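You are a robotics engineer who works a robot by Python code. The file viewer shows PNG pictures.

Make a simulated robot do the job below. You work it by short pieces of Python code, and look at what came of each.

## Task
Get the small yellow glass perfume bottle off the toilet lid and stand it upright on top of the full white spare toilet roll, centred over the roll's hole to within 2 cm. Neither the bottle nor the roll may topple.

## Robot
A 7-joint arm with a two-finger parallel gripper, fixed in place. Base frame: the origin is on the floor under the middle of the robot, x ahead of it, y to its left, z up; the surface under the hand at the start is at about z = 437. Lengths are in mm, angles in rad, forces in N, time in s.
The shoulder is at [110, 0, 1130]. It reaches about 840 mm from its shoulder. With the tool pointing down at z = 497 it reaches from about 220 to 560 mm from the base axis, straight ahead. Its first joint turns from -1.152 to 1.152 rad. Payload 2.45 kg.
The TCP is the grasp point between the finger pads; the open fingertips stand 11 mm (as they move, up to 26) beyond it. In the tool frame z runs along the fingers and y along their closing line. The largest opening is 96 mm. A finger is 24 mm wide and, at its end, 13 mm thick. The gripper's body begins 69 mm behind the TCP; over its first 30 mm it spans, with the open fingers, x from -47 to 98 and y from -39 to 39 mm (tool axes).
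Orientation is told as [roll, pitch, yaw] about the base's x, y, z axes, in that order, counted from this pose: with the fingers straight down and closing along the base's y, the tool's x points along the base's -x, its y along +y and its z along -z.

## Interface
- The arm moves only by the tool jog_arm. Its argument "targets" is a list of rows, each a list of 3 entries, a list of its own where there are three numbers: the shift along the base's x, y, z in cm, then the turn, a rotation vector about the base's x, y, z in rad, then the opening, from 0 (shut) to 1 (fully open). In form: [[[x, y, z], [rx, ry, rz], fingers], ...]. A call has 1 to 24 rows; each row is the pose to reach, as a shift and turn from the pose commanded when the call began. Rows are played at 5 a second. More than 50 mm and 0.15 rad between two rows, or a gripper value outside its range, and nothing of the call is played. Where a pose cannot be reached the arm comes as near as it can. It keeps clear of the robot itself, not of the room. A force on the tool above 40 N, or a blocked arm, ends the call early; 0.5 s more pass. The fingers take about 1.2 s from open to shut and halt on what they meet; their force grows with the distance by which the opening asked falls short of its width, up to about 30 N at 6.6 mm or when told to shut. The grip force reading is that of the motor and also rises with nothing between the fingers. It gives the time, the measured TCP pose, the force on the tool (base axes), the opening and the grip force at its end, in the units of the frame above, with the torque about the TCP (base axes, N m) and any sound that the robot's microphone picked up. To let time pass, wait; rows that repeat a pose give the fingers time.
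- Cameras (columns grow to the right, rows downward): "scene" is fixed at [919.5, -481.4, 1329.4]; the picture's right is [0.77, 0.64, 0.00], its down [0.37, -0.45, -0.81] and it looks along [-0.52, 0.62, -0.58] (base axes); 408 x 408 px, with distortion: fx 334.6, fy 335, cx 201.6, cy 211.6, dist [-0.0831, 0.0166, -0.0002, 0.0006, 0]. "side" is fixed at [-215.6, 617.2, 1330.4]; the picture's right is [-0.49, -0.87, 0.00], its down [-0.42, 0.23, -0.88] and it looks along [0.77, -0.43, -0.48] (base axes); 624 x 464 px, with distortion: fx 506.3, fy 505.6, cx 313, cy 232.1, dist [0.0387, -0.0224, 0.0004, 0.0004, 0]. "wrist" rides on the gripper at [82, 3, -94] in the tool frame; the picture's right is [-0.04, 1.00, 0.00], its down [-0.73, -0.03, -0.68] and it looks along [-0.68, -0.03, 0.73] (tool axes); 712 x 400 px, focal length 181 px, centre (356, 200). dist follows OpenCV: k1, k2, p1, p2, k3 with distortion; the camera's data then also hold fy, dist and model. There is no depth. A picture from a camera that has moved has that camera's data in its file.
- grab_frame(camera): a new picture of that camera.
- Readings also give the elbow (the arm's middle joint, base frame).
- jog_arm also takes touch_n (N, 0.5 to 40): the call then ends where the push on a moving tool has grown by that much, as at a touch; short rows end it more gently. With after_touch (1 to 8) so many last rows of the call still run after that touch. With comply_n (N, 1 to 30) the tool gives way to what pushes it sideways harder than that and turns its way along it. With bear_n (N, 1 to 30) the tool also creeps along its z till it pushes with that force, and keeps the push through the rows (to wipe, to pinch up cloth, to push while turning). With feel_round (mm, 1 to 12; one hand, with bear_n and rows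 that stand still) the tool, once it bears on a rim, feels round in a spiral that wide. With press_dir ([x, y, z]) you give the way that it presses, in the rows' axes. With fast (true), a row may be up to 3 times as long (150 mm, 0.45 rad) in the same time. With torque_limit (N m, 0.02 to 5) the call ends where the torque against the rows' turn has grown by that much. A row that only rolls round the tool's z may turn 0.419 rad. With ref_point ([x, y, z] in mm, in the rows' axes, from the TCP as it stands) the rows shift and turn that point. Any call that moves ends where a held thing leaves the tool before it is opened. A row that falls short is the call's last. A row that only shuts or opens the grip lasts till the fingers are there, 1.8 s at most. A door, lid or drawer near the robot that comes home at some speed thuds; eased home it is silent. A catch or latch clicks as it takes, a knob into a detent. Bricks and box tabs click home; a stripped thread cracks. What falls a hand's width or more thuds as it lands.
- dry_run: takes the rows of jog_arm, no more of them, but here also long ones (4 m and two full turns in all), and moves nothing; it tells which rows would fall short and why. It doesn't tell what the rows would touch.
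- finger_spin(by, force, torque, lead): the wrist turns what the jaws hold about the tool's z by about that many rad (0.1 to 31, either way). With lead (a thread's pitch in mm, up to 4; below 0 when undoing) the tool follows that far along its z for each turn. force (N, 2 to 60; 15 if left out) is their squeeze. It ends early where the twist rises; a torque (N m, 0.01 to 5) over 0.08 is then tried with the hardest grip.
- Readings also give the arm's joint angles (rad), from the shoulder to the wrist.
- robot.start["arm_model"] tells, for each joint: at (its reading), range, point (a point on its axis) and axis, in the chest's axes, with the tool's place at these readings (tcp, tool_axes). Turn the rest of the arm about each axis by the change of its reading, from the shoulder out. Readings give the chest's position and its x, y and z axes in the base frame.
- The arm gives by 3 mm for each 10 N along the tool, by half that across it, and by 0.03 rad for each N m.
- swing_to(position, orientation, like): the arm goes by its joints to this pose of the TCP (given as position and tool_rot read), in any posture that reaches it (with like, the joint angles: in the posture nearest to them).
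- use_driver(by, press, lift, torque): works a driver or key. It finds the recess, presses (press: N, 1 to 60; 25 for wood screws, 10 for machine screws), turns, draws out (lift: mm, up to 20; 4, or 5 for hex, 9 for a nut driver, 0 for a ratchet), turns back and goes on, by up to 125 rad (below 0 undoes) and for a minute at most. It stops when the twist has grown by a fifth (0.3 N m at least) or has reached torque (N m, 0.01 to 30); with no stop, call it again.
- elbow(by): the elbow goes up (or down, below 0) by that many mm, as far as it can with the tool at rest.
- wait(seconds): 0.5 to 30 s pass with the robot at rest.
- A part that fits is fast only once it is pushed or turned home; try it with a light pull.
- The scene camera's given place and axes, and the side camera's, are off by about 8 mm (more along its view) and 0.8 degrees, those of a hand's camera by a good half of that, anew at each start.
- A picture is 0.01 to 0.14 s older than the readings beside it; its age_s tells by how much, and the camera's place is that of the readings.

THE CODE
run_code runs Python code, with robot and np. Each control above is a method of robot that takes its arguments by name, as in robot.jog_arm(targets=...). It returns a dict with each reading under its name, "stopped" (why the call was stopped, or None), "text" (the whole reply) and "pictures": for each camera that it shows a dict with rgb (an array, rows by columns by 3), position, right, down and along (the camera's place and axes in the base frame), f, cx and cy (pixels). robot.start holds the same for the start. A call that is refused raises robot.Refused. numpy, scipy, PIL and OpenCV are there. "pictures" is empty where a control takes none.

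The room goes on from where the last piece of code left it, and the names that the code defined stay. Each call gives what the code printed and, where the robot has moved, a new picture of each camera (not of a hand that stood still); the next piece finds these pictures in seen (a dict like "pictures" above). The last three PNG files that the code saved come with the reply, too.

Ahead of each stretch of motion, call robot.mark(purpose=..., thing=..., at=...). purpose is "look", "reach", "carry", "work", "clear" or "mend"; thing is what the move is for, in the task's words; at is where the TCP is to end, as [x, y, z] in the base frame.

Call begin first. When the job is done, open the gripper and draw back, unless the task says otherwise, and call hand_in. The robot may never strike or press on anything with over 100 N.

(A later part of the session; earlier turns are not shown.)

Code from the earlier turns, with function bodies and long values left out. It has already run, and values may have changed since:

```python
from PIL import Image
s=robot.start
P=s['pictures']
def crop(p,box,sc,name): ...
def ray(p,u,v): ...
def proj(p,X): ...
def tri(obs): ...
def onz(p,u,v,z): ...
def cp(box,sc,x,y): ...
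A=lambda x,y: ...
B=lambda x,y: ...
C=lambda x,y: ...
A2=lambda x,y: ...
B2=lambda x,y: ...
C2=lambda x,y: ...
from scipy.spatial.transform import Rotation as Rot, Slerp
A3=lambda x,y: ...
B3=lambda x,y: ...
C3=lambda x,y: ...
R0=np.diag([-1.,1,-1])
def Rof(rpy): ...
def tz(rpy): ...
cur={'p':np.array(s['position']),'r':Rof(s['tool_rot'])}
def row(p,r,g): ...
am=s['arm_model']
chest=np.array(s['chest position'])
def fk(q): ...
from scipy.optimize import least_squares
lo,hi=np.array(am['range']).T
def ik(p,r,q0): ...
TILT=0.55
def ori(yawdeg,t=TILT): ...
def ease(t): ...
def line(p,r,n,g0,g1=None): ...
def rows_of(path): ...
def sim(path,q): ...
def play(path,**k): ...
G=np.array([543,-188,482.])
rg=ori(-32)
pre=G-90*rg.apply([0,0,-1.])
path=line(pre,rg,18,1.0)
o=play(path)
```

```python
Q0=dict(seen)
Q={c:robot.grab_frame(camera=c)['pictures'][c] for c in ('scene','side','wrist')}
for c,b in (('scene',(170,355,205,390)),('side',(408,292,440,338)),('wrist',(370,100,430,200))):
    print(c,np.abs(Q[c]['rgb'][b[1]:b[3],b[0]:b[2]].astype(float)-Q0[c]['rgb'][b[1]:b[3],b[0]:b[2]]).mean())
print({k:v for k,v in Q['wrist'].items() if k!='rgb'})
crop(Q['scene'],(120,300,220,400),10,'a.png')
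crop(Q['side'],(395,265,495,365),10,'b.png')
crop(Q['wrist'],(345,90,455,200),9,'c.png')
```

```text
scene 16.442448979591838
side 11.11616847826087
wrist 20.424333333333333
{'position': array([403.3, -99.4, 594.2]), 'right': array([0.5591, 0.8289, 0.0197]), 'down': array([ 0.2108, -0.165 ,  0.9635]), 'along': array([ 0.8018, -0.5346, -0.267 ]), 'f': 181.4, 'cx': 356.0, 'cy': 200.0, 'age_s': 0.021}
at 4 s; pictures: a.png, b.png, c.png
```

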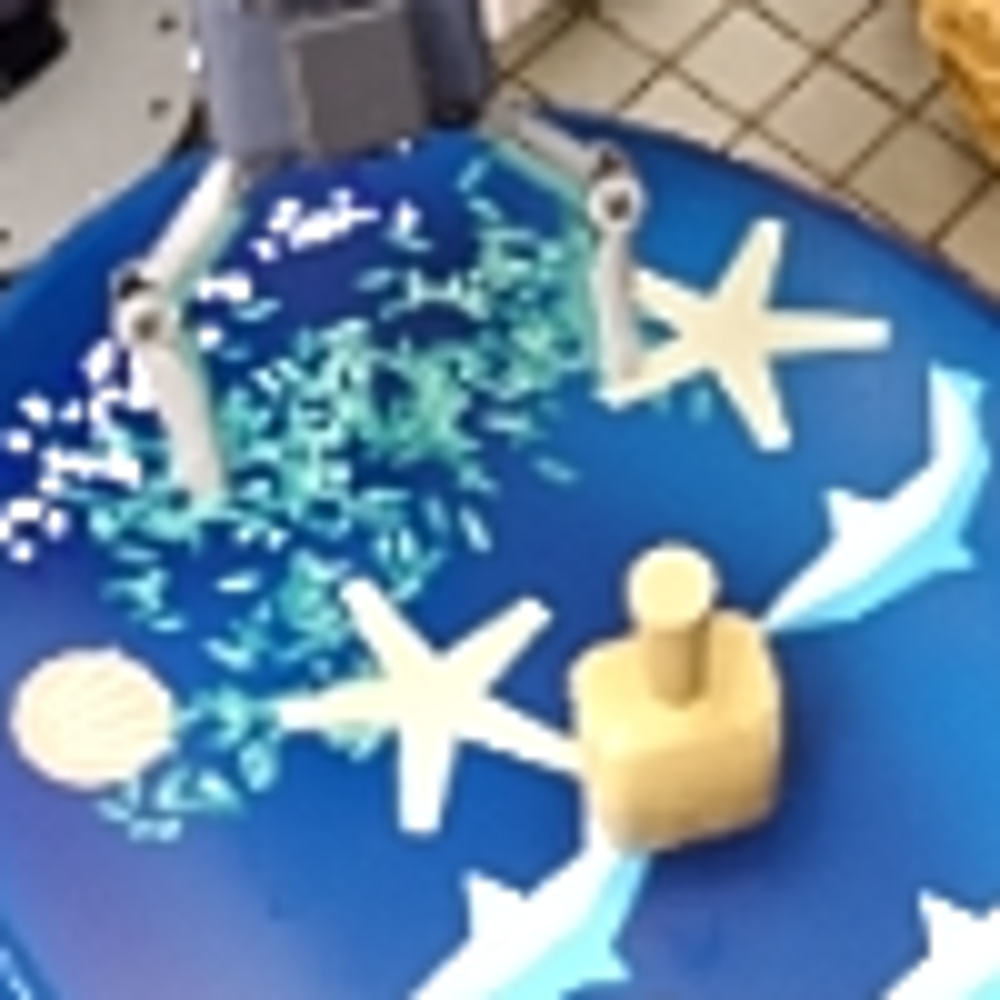

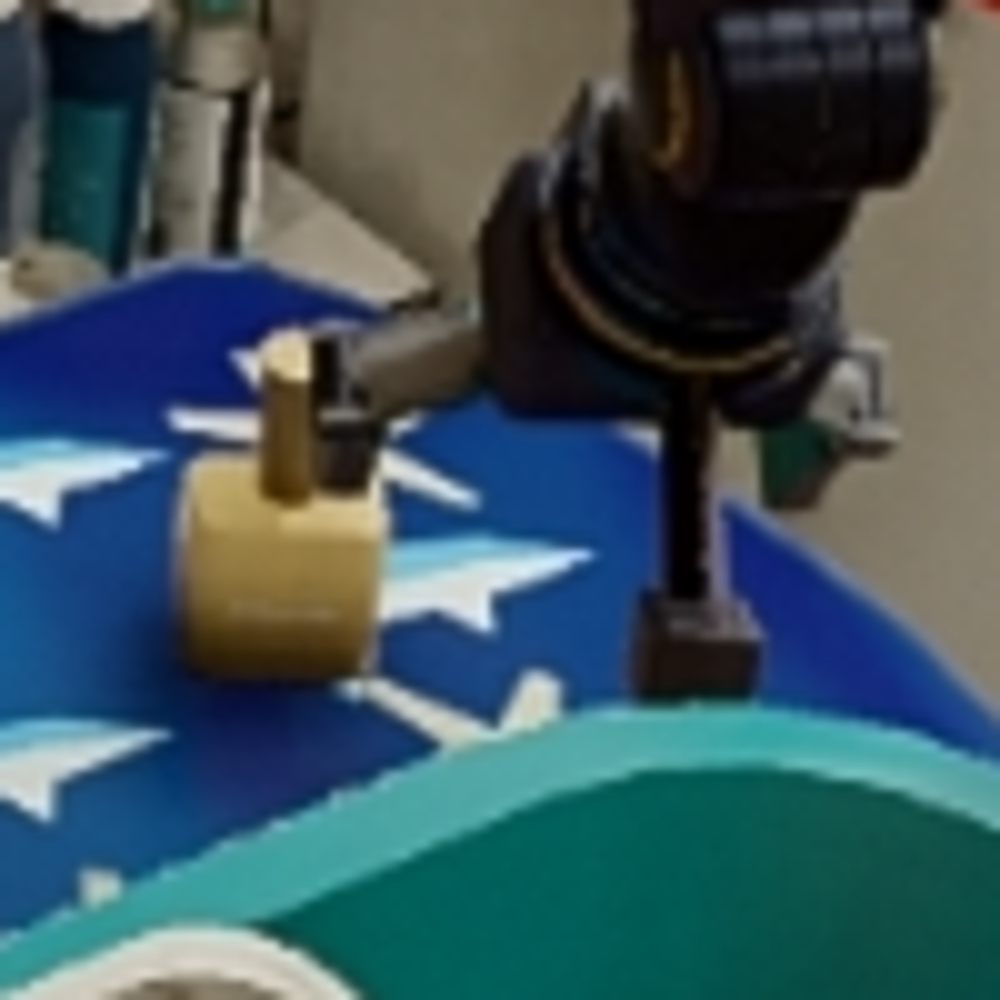

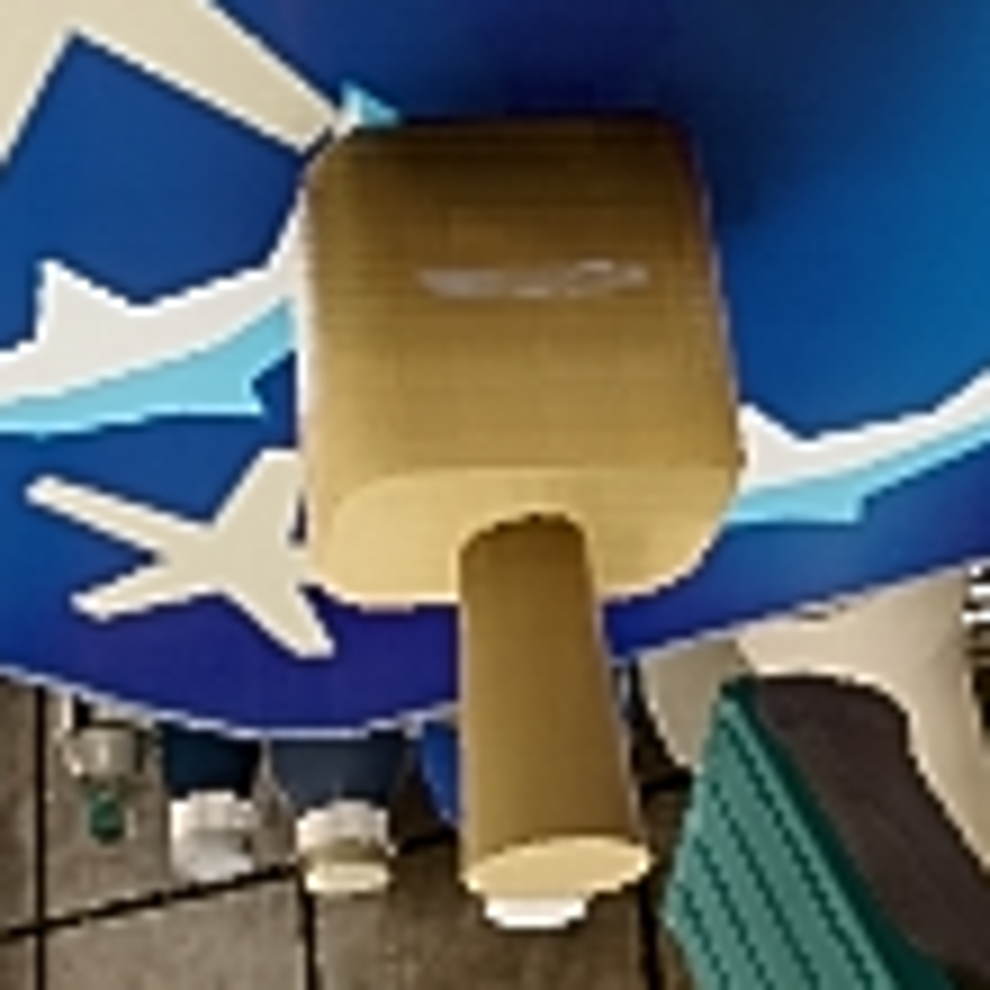

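```python
Fs=[Q0['wrist'],Q['wrist']]
for i in range(3):
    r_=robot.grab_frame(camera='wrist');Fs.append(r_['pictures']['wrist']);print(r_.get('time_s'),r_['text'][:200])
im=np.concatenate([f['rgb'][90:200,360:445] for f in Fs],1)
Image.fromarray(im).resize((im.shape[1]*4,im.shape[0]*4),Image.BICUBIC).save('a.png')
for a,b in zip(Fs,Fs[1:]): print(np.abs(a['rgb'][100:200,370:430].astype(float)-b['rgb'][100:200,370:430]).mean())
```

```text
None taken
None taken
None taken
20.424333333333333
2.2855
1.4867777777777778
0.8108333333333333
at 4 s; pictures: a.png
```

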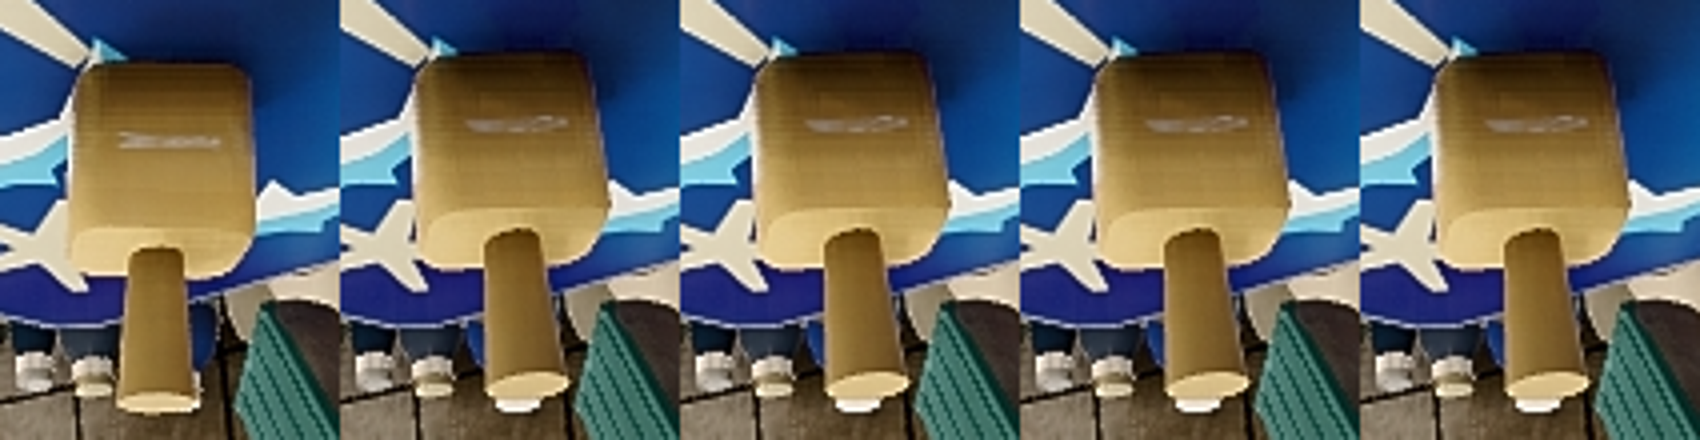

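```python
Q={c:robot.grab_frame(camera=c)['pictures'][c] for c in ('scene','side','wrist')}
print(np.abs(Q['wrist']['rgb'][100:200,370:430].astype(float)-Fs[-1]['rgb'][100:200,370:430]).mean())
A4=lambda x,y:(Q['scene'],*cp((120,300),10,x,y))
B4=lambda x,y:(Q['side'],*cp((395,265),10,x,y))
C4=lambda x,y:(Q['wrist'],*cp((345,90),9,x,y))
print('cap top',tri([A4(672,585),B4(298,355),C4(558,866)]))
for z in (530,535,540): print(z,onz(*C4(558,866),z))
print('dolphin1 fin', tri([C4(45,260),A4(470,873),B4(490,632)]))
for z in (490,495):
    print([onz(*C4(*q),z) for q in [(400,472),(680,462),(380,606),(640,597),(315,550),(735,495),(523,548)]])
print([onz(*C4(*q),437) for q in [(400,127),(640,116)]])
crop(Q['wrist'],(200,0,620,200),4,'a.png')
crop(P['wrist'],(270,10,380,160),8,'b.png')
crop(Q['wrist'],(345,90,455,200),9,'c.png')
```

```text
6.4505
cap top (array([ 585.5, -154.1,  532.4]), [7.7, 6.3, 3.5])
530 [ 582.4 -154.8  530. ]
535 [ 568.4 -150.4  535. ]
540 [ 554.5 -146.1  540. ]
dolphin1 fin (array([ 560. , -210.6,  437. ]), [2.0, 7.2, 7.0])
[array([ 555.6, -159.8,  490. ]), array([ 572.1, -133.5,  490. ]), array([ 582.2, -174.4,  490. ]), array([ 599.9, -146.1,  490. ]), array([ 564.9, -175. ,  490. ]), array([ 582.6, -130.1,  490. ]), array([ 579.4, -154.2,  490. ])]
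[array([ 548.3, -156.9,  495. ]), array([ 564. , -131.9,  495. ]), array([ 573.6, -170.8,  495. ]), array([ 590.5, -143.9,  495. ]), array([ 557.1, -171.4,  495. ]), array([ 574. , -128.7,  495. ]), array([ 570.9, -151.6,  495. ])]
[array([ 563.7, -159.5,  437. ]), array([ 579.3, -134.4,  437. ])]
at 4 s; pictures: a.png, b.png, c.png
```

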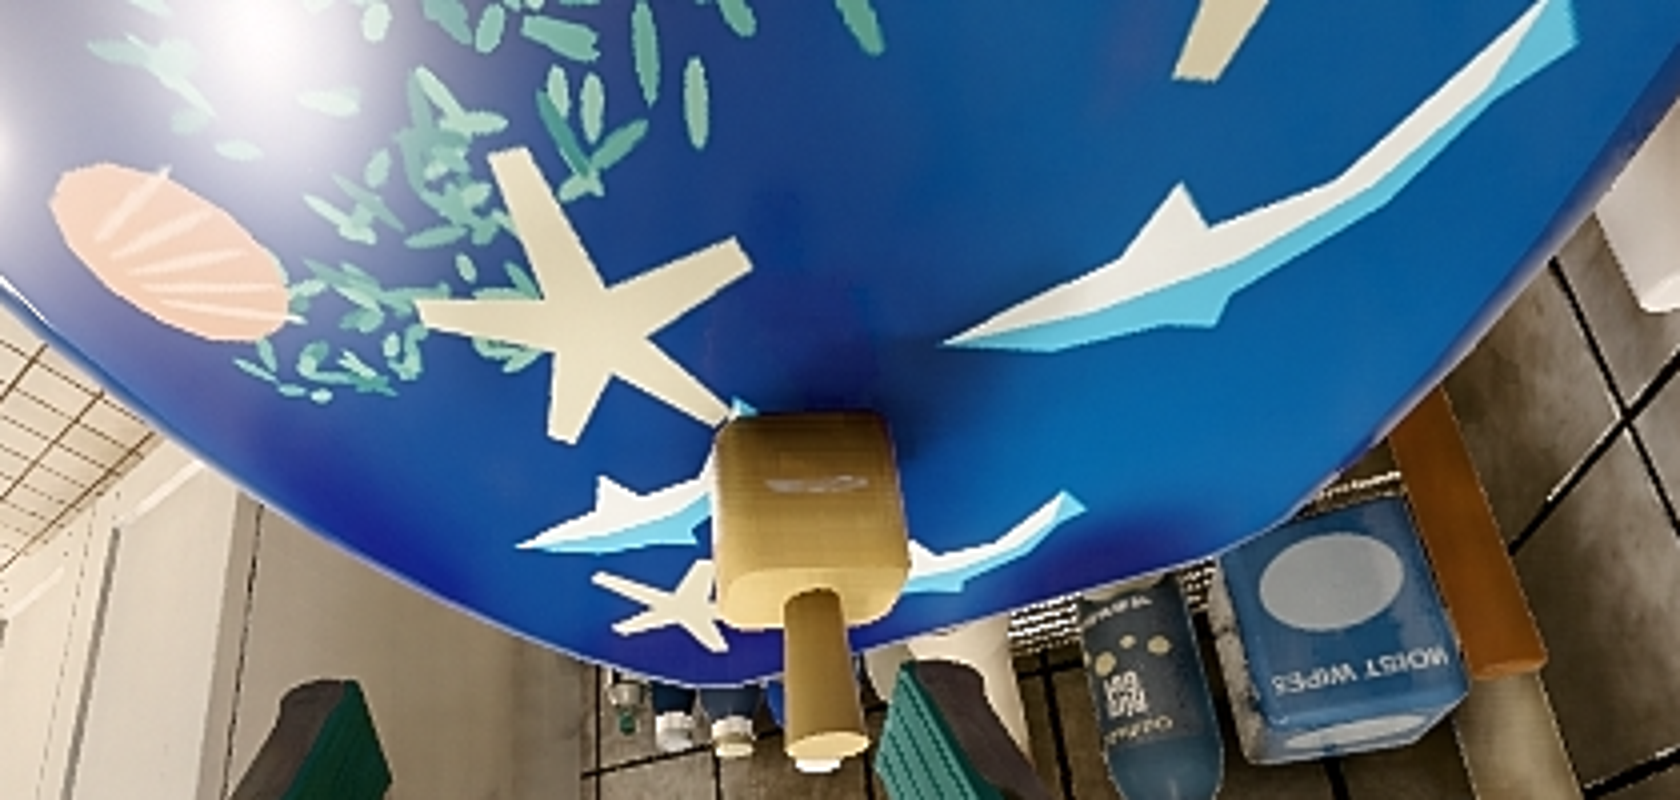

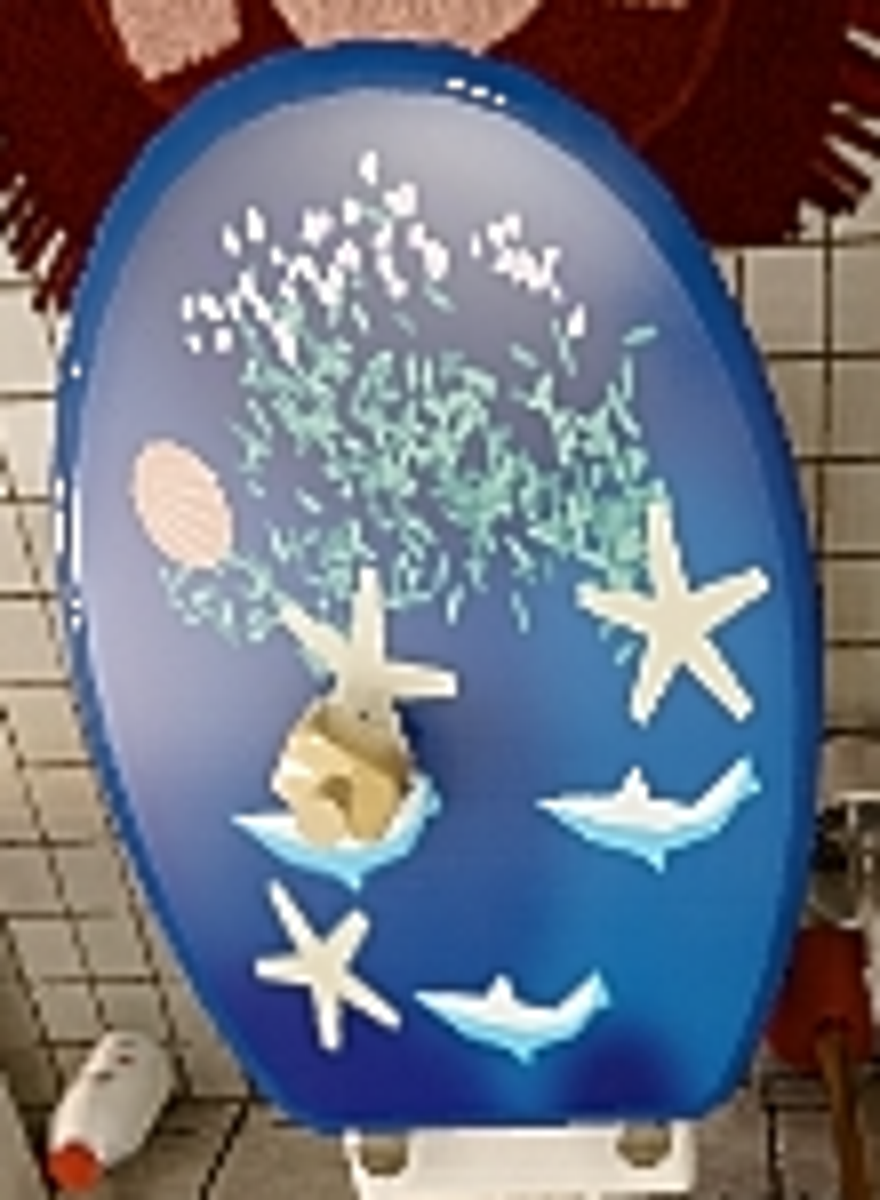

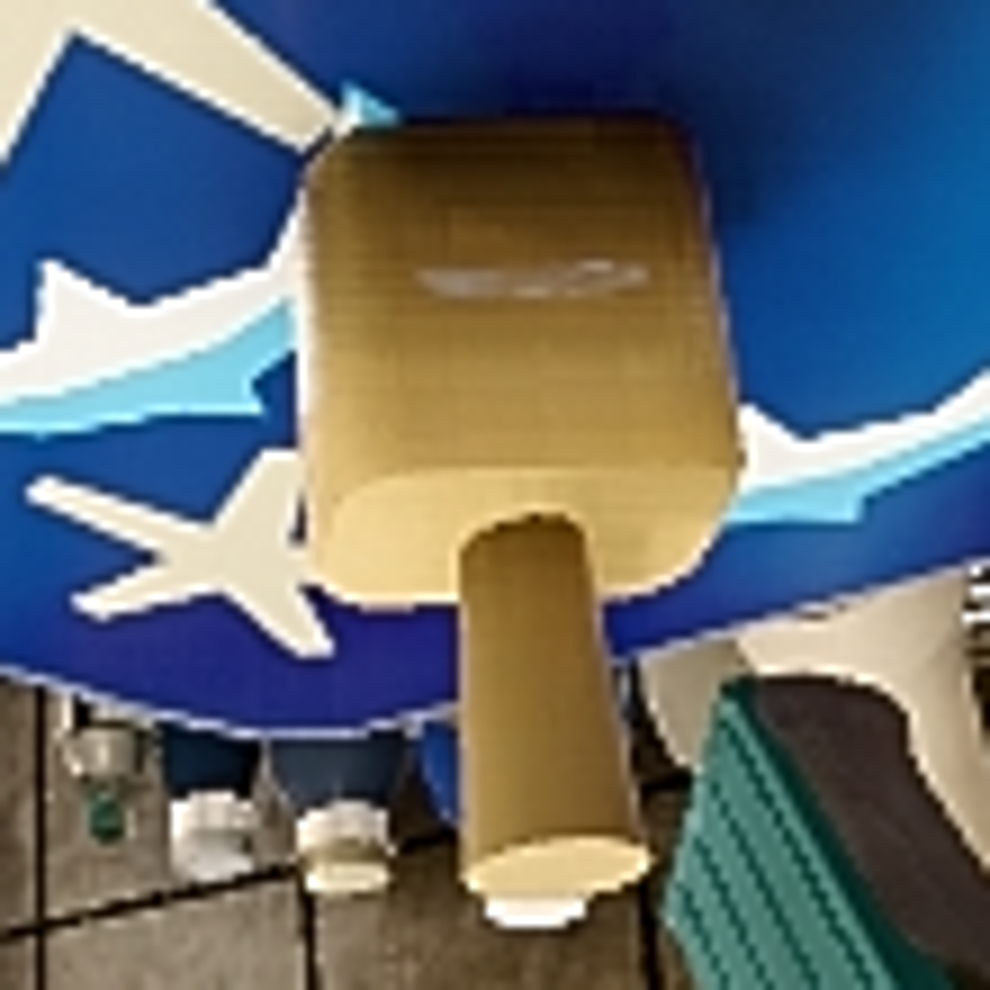

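```python
W2=lambda x,y:(Q['wrist'],*cp((200,0),4,x,y))
for D in (P,Q):
    for c in D: D[c]['name']=c
pts={
'd2tip':[A(652,335),B(75,583),C(622,456),W2(943,345)],
'd2fin':[A4(835,490),C(743,408),W2(1181,181),B4(47,822)],
'd1tip':[A(275,743),C(238,472),W2(515,547),B4(597,553)],
'd1fin':[C4(45,260),A4(470,873),B4(490,632)],
's1':[A4(355,585),C(411,160),W2(508,151)],
's2':[A4(540,607),C(522,305),W2(744,252)],
's3':[A4(280,715),C(303,212),W2(420,315)],
's4':[A4(420,830),B4(540,675),W2(562,441)],
'bs':[A4(772,446),C(750,352),W2(1195,80),B4(100,873)],
't1':[C(292,555),B4(475,497),C4(33,490)],
't2':[C(270,660),C4(80,605),B(330,260)],
't3':[C(365,760),C4(320,655),B(137,203)],
'cap2':[A4(672,585),B4(298,355),C4(558,866)],
'cap1':[A(362,303),B(410,238),C(353,478)],
'hole':[A2(395,219),B2(331,235),C2(508,303)],
'flap':[A2(203,578),B2(772,370),C2(70,228)],
}
def corr(p,e):
    M=np.stack([p['right'],p['down'],p['along']],1)
    M2=M@Rot.from_rotvec(e[3:]).as_matrix()
    d=dict(p);d['position']=p['position']+M@e[:3];d['right'],d['down'],d['along']=M2.T;return d
def tool2base(o,X): return np.array(o['position'])+Rof(o['tool_rot']).apply(np.array(X,float)@R0)
print(proj(Q['wrist'],tool2base(o,[[12,-48,11],[12,48,11]])),W2(357,682)[1:],W2(912,661)[1:])
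print(proj(Q['scene'],tool2base(o,[[0,-54,11],[0,54,11]])),A4(207,497)[1:],A4(620,382)[1:])
o1=o
names=['scene','side','wrist']
def BA(pts,extra=None):
    keys=list(pts)
    x0=np.r_[np.zeros(18),12,48,11,np.concatenate([tri(pts[k])[0] for k in keys])]
    sig=np.r_[[6,6,10,.01,.01,.01]*2,[3,3,5,.006,.006,.006]]
    def f(x):
        E={n:x[6*i:6*i+6] for i,n in enumerate(names)};r=list(x[:18]/sig)
        a,b,c=x[18:21];r+=[(a-11)/2,(b-48)/1,(c-11)/2]
        r+=list((proj(corr(Q['wrist'],E['wrist']),tool2base(o1,[[a,-b,c],[a,b,c]]))-np.array([W2(357,682)[1:],W2(912,661)[1:]])).ravel()/0.7)
        for j,k in enumerate(keys):
            X=x[21+3*j:24+3*j]
            for p,u,v in pts[k]: r+=list((proj(corr(p,E[p['name']]),X)[0]-[u,v])/0.5)
        if extra: r+=extra(E)
        return np.array(r)
    so=least_squares(f,x0,x_scale=np.r_[sig,np.ones(len(x0)-18)*3],loss='soft_l1')
    x=so.x;E={n:x[6*i:6*i+6] for i,n in enumerate(names)}
    print('rms',np.sqrt((so.fun**2).mean()),{n:(E[n][:3].round(1),np.degrees(E[n][3:]).round(2)) for n in names},x[18:21])
    X={k:x[21+3*j:24+3*j].round(1) for j,k in enumerate(keys)}
    return E,X
E,X=BA(pts)
for k in X: print(k,X[k])
wq=corr(Q['wrist'],E['wrist'])
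for z in (486,488,490):
    print(z,[onz(wq,*C4(*q)[1:],z)[:2] for q in [(400,472),(680,462),(380,606),(640,597),(315,550),(735,495),(523,542)]])
```

```text
[[286.30300039 177.28344975]
 [426.3627981  172.69320992]] (288.75, 170.0) (427.5, 164.75)
[[137.39643204 346.83791266]
 [177.77129239 335.89574063]] (140.2, 349.2) (181.5, 337.7)
rms 0.43634658887149574 {'scene': (array([-2.4,  1.7,  5.6]), array([-0.16, -0.49, -0.05])), 'side': (array([-2.9,  1. ,  4.6]), array([0.16, 0.03, 0.41])), 'wrist': (array([-0.8,  4.5, -4.2]), array([-0.3 , -0.18, -0.1 ]))} [12.97455486 48.72817875 10.84758032]
d2tip [ 572.  -112.8  438. ]
d2fin [559.6 -63.4 437.2]
d1tip [ 572.9 -261.6  437.7]
d1fin [ 560.2 -213.5  438. ]
s1 [ 475.7 -174.6  437.1]
s2 [ 520.8 -144.7  437.4]
s3 [ 489.1 -216.   438.2]
s4 [ 541.5 -213.9  437.9]
bs [538.2 -62.6 438.6]
t1 [ 604.9 -248.5  439. ]
t2 [ 646.2 -267.6  436.8]
t3 [ 691.8 -236.5  438.5]
cap2 [ 585.2 -156.3  534.4]
cap1 [ 548.1 -193.9  534.8]
hole [549.  574.6 808. ]
flap [547.4 462.4 714.9]
486 [array([ 567.9, -165.9]), array([ 586. , -137.1]), array([ 597.3, -182.2]), array([ 616.7, -151.1]), array([ 578.2, -182.8]), array([ 597.5, -133.4]), array([ 592.6, -159.4])]
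488 [array([ 565. , -164.7]), array([ 582.7, -136.4]), array([ 593.9, -180.7]), array([ 612.9, -150.2]), array([ 575.1, -181.3]), array([ 594. , -132.8]), array([ 589.2, -158.3])]
490 [array([ 562. , -163.5]), array([ 579.4, -135.7]), array([ 590.4, -179.3]), array([ 609.1, -149.2]), array([ 571.9, -179.8]), array([ 590.6, -132.2]), array([ 585.8, -157.2])]
at 4 s; pictures: none, as the robot has not moved
```

```python
sq=corr(P['side'],E['side'])
H=X['hole']
print([round(float(np.linalg.norm(onz(sq,*B2(*q)[1:],808)-H)),1) for q in [(261,248),(402,218),(340,195),(315,277),(105,290),(556,205),(400,114),(260,380)]])
for tilt in (0.55,0.58,0.62):
  for zg in (472,475,478):
    G=np.array([585.5,-157,zg]);L=np.array([549,574.6,808+zg-437.7])
    rows=[row(G,ori(-32,tilt),1),row(G+[-10,5,120],ori(-32,tilt),1),row([520,100,860],ori(12,tilt),1),row(L+[0,0,40],ori(52,tilt),1),row(L+[4,5,-5],ori(52,tilt),1)]
    print(tilt,zg,robot.dry_run(targets=rows)['text'],ik(G,ori(-32,tilt),np.array(o['joint angles'])))
```

```text
[18.4, 18.6, 19.6, 18.2, 57.9, 59.8, 58.8, 61.1]
0.55 472 would fall short: row 1 (row 1: joint 2 at its end (1 is at the shoulder); short by 25.0 mm and 0.0 rad; another posture of the arm reaches the last pose) (array([ 0.256,  2.059, -0.   ,  0.785,  0.59 , -0.269, -0.312]), np.float64(21.9))
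0.55 475 would fall short: row 1 (row 1: joint 2 at its end (1 is at the shoulder); short by 21.0 mm and 0.0 rad; another posture of the arm reaches the last pose) (array([ 0.255,  2.059, -0.   ,  0.782,  0.598, -0.268, -0.32 ]), np.float64(19.2))
0.55 478 would fall short: row 1 (row 1: joint 2 at its end (1 is at the shoulder); short by 19.0 mm and 0.0 rad; another posture of the arm reaches the last pose) (array([ 0.255,  2.059, -0.   ,  0.779,  0.606, -0.267, -0.327]), np.float64(16.4))
0.58 472 would fall short: row 1 (row 1: joint 2 at its end (1 is at the shoulder); short by 25.0 mm and 0.0 rad; another posture of the arm reaches the last pose) (array([ 0.252,  2.059, -0.   ,  0.802,  0.539, -0.311, -0.257]), np.float64(23.1))
0.58 475 would fall short: row 1 (row 1: joint 2 at its end (1 is at the shoulder); short by 22.0 mm and 0.0 rad; another posture of the arm reaches the last pose) (array([ 0.251,  2.059, -0.   ,  0.8  ,  0.545, -0.31 , -0.262]), np.float64(20.4))
0.58 478 would fall short: row 1 (row 1: joint 2 at its end (1 is at the shoulder); short by 19.0 mm and 0.0 rad; another posture of the arm reaches the last pose) (array([ 0.251,  2.059, -0.   ,  0.797,  0.551, -0.309, -0.268]), np.float64(17.6))
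0.62 472 would fall short: row 1 (row 1: joint 2 at its end (1 is at the shoulder); short by 28.0 mm and 0.017 rad; another posture of the arm reaches the last pose) (array([ 0.247,  2.059, -0.   ,  0.825,  0.49 , -0.366, -0.204]), np.float64(25.1))
0.62 475 would fall short: row 1 (row 1: joint 2 at its end (1 is at the shoulder); short by 25.0 mm and 0.017 rad; another posture of the arm reaches the last pose) (array([ 0.246,  2.059, -0.   ,  0.823,  0.495, -0.366, -0.207]), np.float64(22.4))
0.62 478 would fall short: row 1 (row 1: joint 2 at its end (1 is at the shoulder); short by 22.0 mm and 0.017 rad; another posture of the arm reaches the last pose) (array([ 0.246,  2.059, -0.   ,  0.821,  0.499, -0.366, -0.211]), np.float64(19.6))
at 4 s; pictures: scene, wrist, side
```

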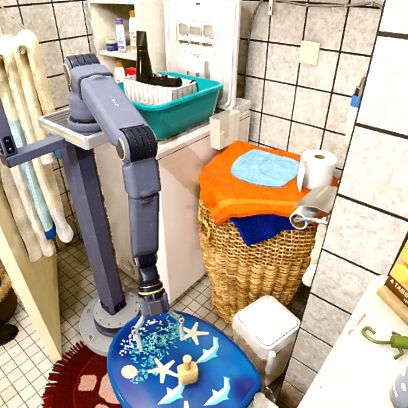

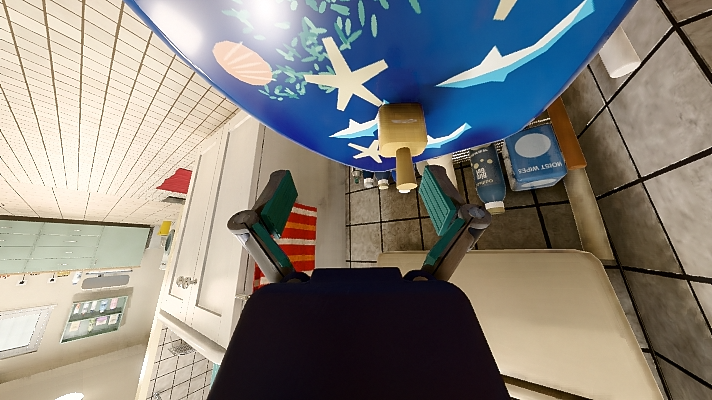

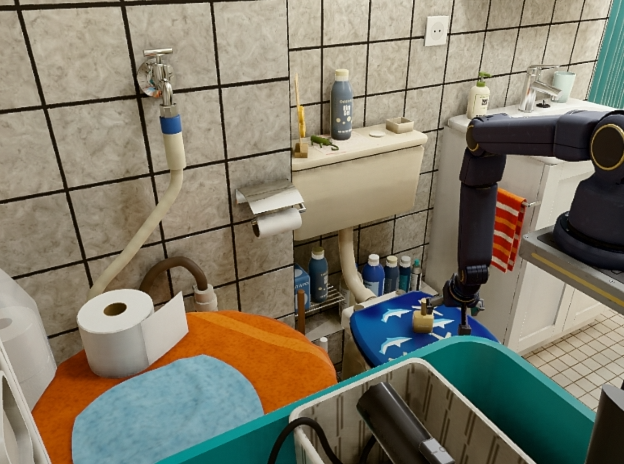

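```python
Bc=np.array([585.5,-157.]);hd=np.array([np.cos(np.radians(-32)),np.sin(np.radians(-32))])
for tilt in (0.5,0.53,0.55):
  for zg in (492,494,496,498):
    G=np.r_[Bc-6*hd,zg];L=np.r_[np.array([549,574.6])-6*np.array([.616,.788]),808+zg-437.7]
    rows=[row(G,ori(-32,tilt),1),row(G+[-10,5,120],ori(-32,tilt),1),row([520,100,860],ori(12,tilt),1),row(L+[0,0,40],ori(52,tilt),1),row(L+[4,5,-5],ori(52,tilt),1)]
    print(tilt,zg,robot.dry_run(targets=rows)['text'][:110],ik(G,ori(-32,tilt),np.array(o['joint angles'])),ik(L,ori(52,tilt),np.array([-0.9,1.3,0,0.5,0,0.8,0]))[0][3])
```

```text
0.5 492 every row is in reach (array([ 0.244,  2.059, -0.02 ,  0.748,  0.773, -0.198, -0.468]), np.float64(0.1)) 0.421
0.5 494 every row is in reach (array([ 1.440e-01,  2.059e+00, -2.050e-01,  7.640e-01,  5.390e-01,
       -1.430e-01,  1.000e-03]), np.float64(0.0)) 0.428
0.5 496 every row is in reach (array([ 0.119,  2.054, -0.247,  0.78 ,  0.426, -0.138,  0.169]), np.float64(0.0)) 0.434
0.5 498 every row is in reach (array([ 0.122,  2.044, -0.239,  0.796,  0.421, -0.145,  0.163]), np.float64(0.0)) 0.44
0.53 492 every row is in reach (array([ 2.490e-01,  2.059e+00, -1.000e-03,  7.680e-01,  6.740e-01,
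       -2.470e-01, -3.890e-01]), np.float64(0.8)) 0.534
0.53 494 every row is in reach (array([ 0.165,  2.059, -0.153,  0.777,  0.571, -0.202, -0.089]), np.float64(0.0)) 0.539
0.53 496 every row is in reach (array([ 0.12 ,  2.057, -0.231,  0.793,  0.463, -0.187,  0.12 ]), np.float64(0.0)) 0.543
0.53 498 every row is in reach (array([ 0.123,  2.047, -0.223,  0.809,  0.457, -0.194,  0.116]), np.float64(0.0)) 0.548
0.55 492 every row is in reach (array([ 2.470e-01,  2.059e+00, -1.000e-03,  7.820e-01,  6.210e-01,
       -2.770e-01, -3.340e-01]), np.float64(1.5)) 0.591
0.55 494 every row is in reach (array([ 0.196,  2.059, -0.091,  0.783,  0.588, -0.25 , -0.182]), np.float64(0.0)) 0.595
0.55 496 every row is in reach (array([ 0.124,  2.059, -0.215,  0.8  ,  0.484, -0.22 ,  0.084]), np.float64(0.0)) 0.599
0.55 498 every row is in reach (array([ 0.127,  2.049, -0.208,  0.815,  0.476, -0.227,  0.083]), np.float64(0.0)) 0.603
at 4 s; pictures: scene, wrist, side
```

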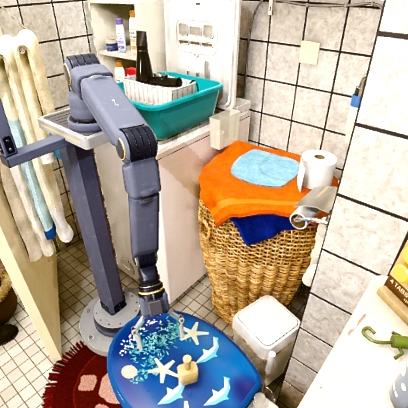

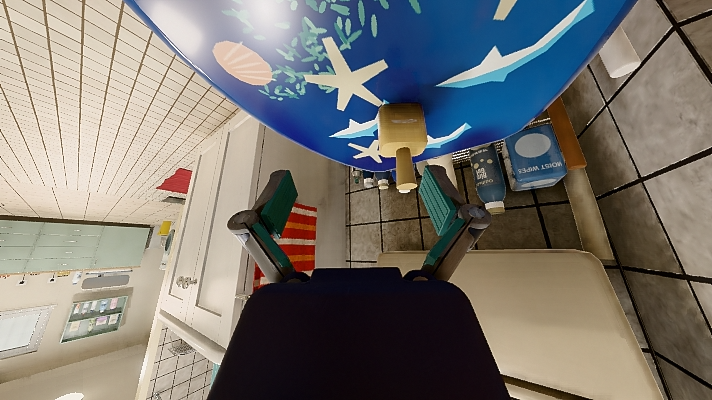

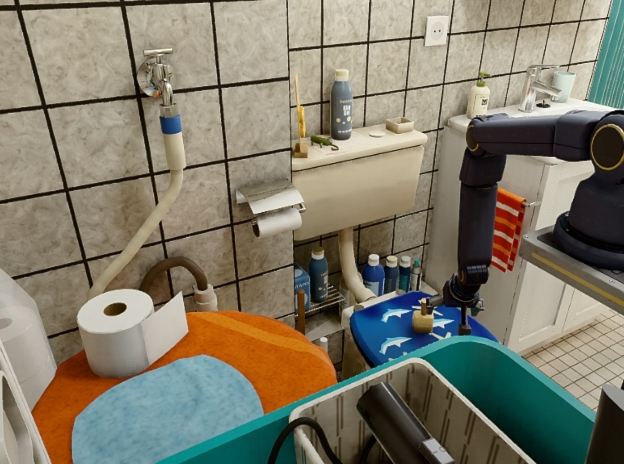

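```python
cur['p']=cur['p']+np.array([0.2,-2.0,0.9])
TILT=0.52;rg=ori(-32,TILT)
G=np.r_[Bc-6*hd,492.5]
def bez(cps,t):
    c=[np.array(x,float) for x in cps]
    while len(c)>1: c=[a+(b-a)*t for a,b in zip(c,c[1:])]
    return c[0]
sl=Slerp([0,1],Rot.concatenate([cur['r'],rg]))
n=9
path=[(bez([cur['p'],G-70*rg.apply([0,0,-1.]),G],ease(k/n)),sl(ease(k/n)),float(np.interp(k,[0,4,8,9],[1,1,0.76,0.76]))) for k in range(1,n+1)]
print(robot.dry_run(targets=rows_of(path))['text'])
robot.mark(purpose='reach',thing='small yellow glass perfume bottle',at=G.tolist())
o=play(path);o2=o
Q2={c:dict(robot.grab_frame(camera=c)['pictures'][c],name=c) for c in names}
crop(Q2['scene'],(140,310,230,400),10,'a.png')
crop(Q2['side'],(385,265,475,355),10,'b.png')
crop(Q2['wrist'],(260,90,460,290),5,'c.png')
```

```text
every row is in reach
time_s: 6.5
position: [579.7, -152.0, 491.6]
tool_rot: [-0.002, -0.518, -0.559]
wrist_force: [0.4, 0.2, -0.3]
torque: [-0.06, -0.05, 0.01]
width: 72.8
gripper_force: 0.0
joint angles: [0.15, 2.061, -0.175, 0.775, 0.572, -0.185, -0.058]
elbow: [376.2, -43.3, 953.3]
joints allow a turn about the tool's z of: [3.491, -2.967]
chest position: [109.5, 0.7, 1130.0]
chest axes: [[1.0, 0.0, 0.0], [0.0, 1.0, 0.0], [0.0, 0.0, 1.0]]
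at 6 s; pictures: scene, wrist, side, a.png, b.png, c.png
```

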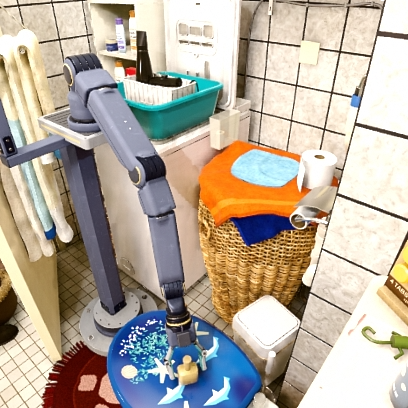

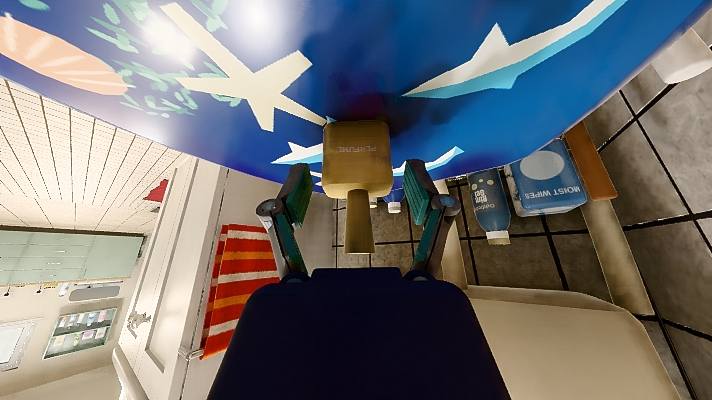

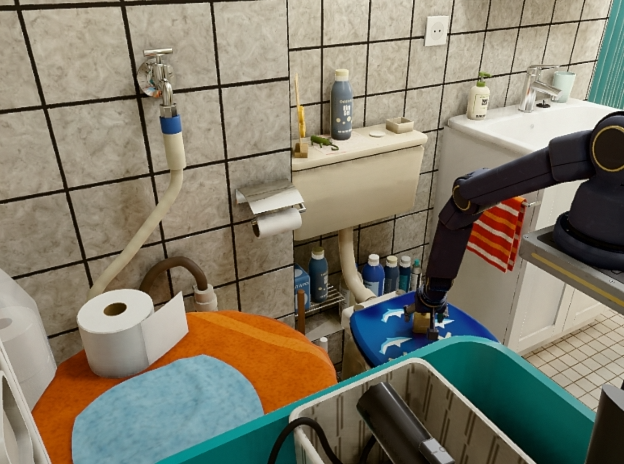

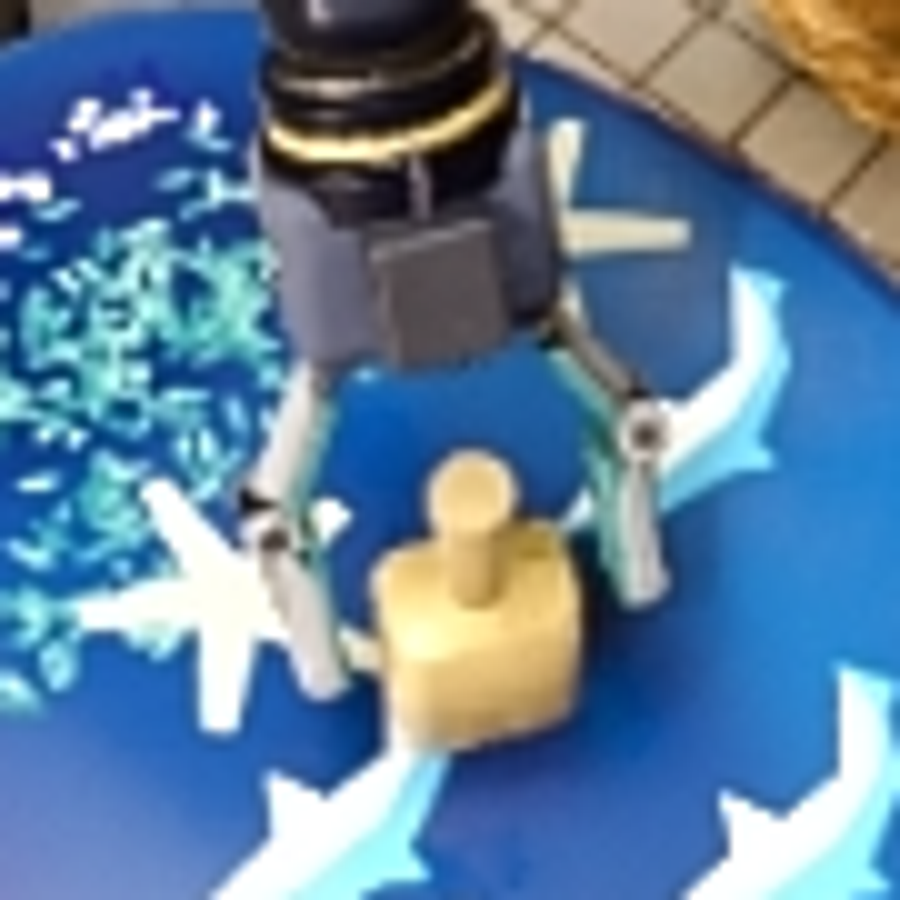

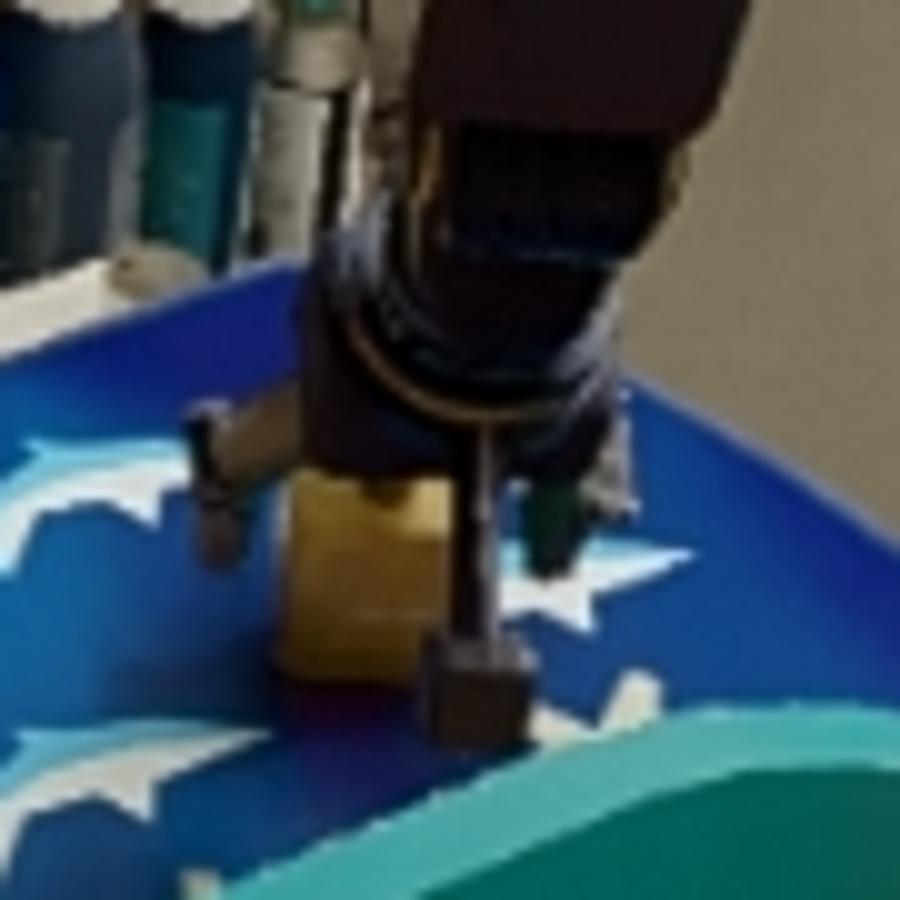

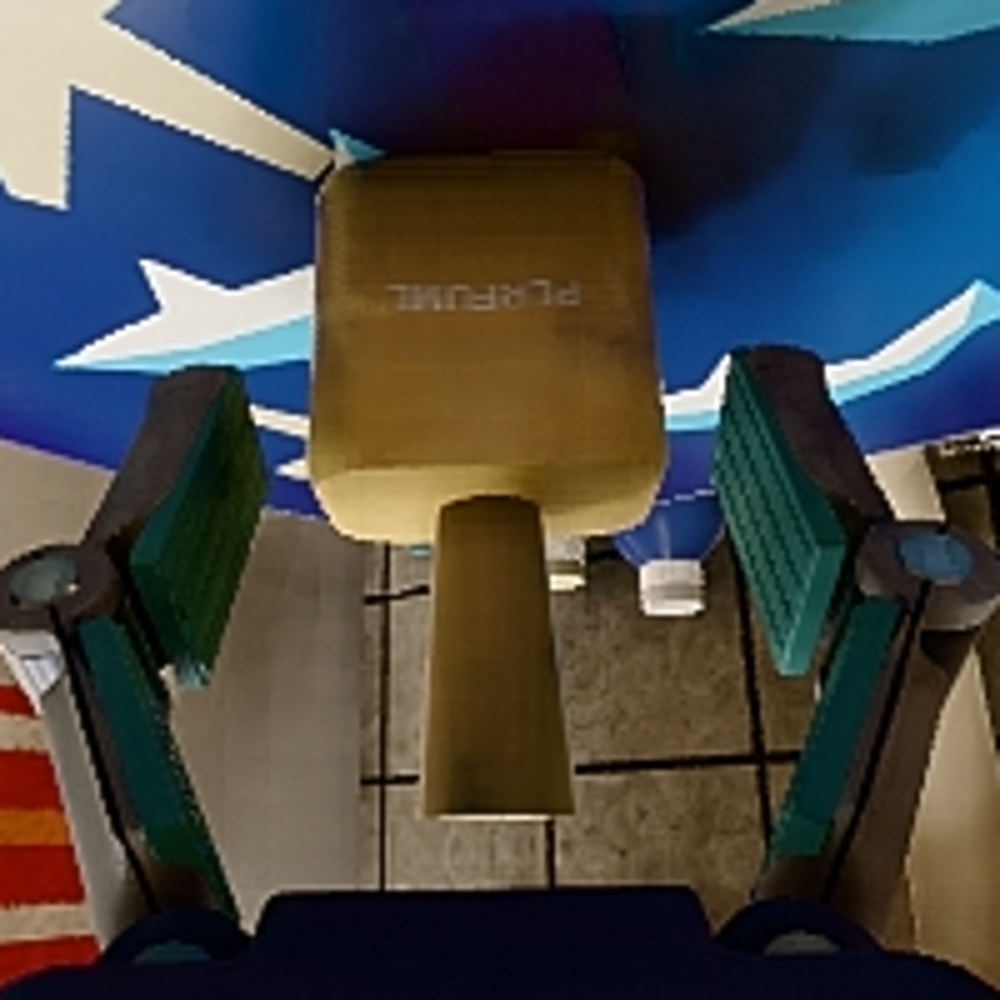

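```python
robot.mark(purpose='reach',thing='small yellow glass perfume bottle',at=G.tolist())
GR=0.42
o=play([(G,rg,0.58),(G,rg,GR)]);o3=o
Q3={c:dict(robot.grab_frame(camera=c)['pictures'][c],name=c) for c in names}
crop(Q3['scene'],(140,310,230,400),10,'a.png')
crop(Q3['wrist'],(260,90,460,290),5,'c.png')
```

```text
time_s: 8.0
position: [579.6, -153.5, 493.5]
tool_rot: [-0.002, -0.518, -0.559]
wrist_force: [-0.5, 0.3, 0.0]
mean force: [-0.16, 0.12, 0.3]
torque: [0.01, 0.03, 0.0]
width: 52.0
gripper_force: 30.0
joint angles: [0.148, 2.063, -0.178, 0.771, 0.574, -0.182, -0.058]
elbow: [376.2, -43.3, 953.3]
joints allow a turn about the tool's z of: [3.491, -2.967]
chest position: [109.5, 0.7, 1130.0]
chest axes: [[1.0, 0.0, 0.0], [0.0, 1.0, 0.0], [0.0, 0.0, 1.0]]
at 8 s; pictures: scene, wrist, side, a.png, c.png
```

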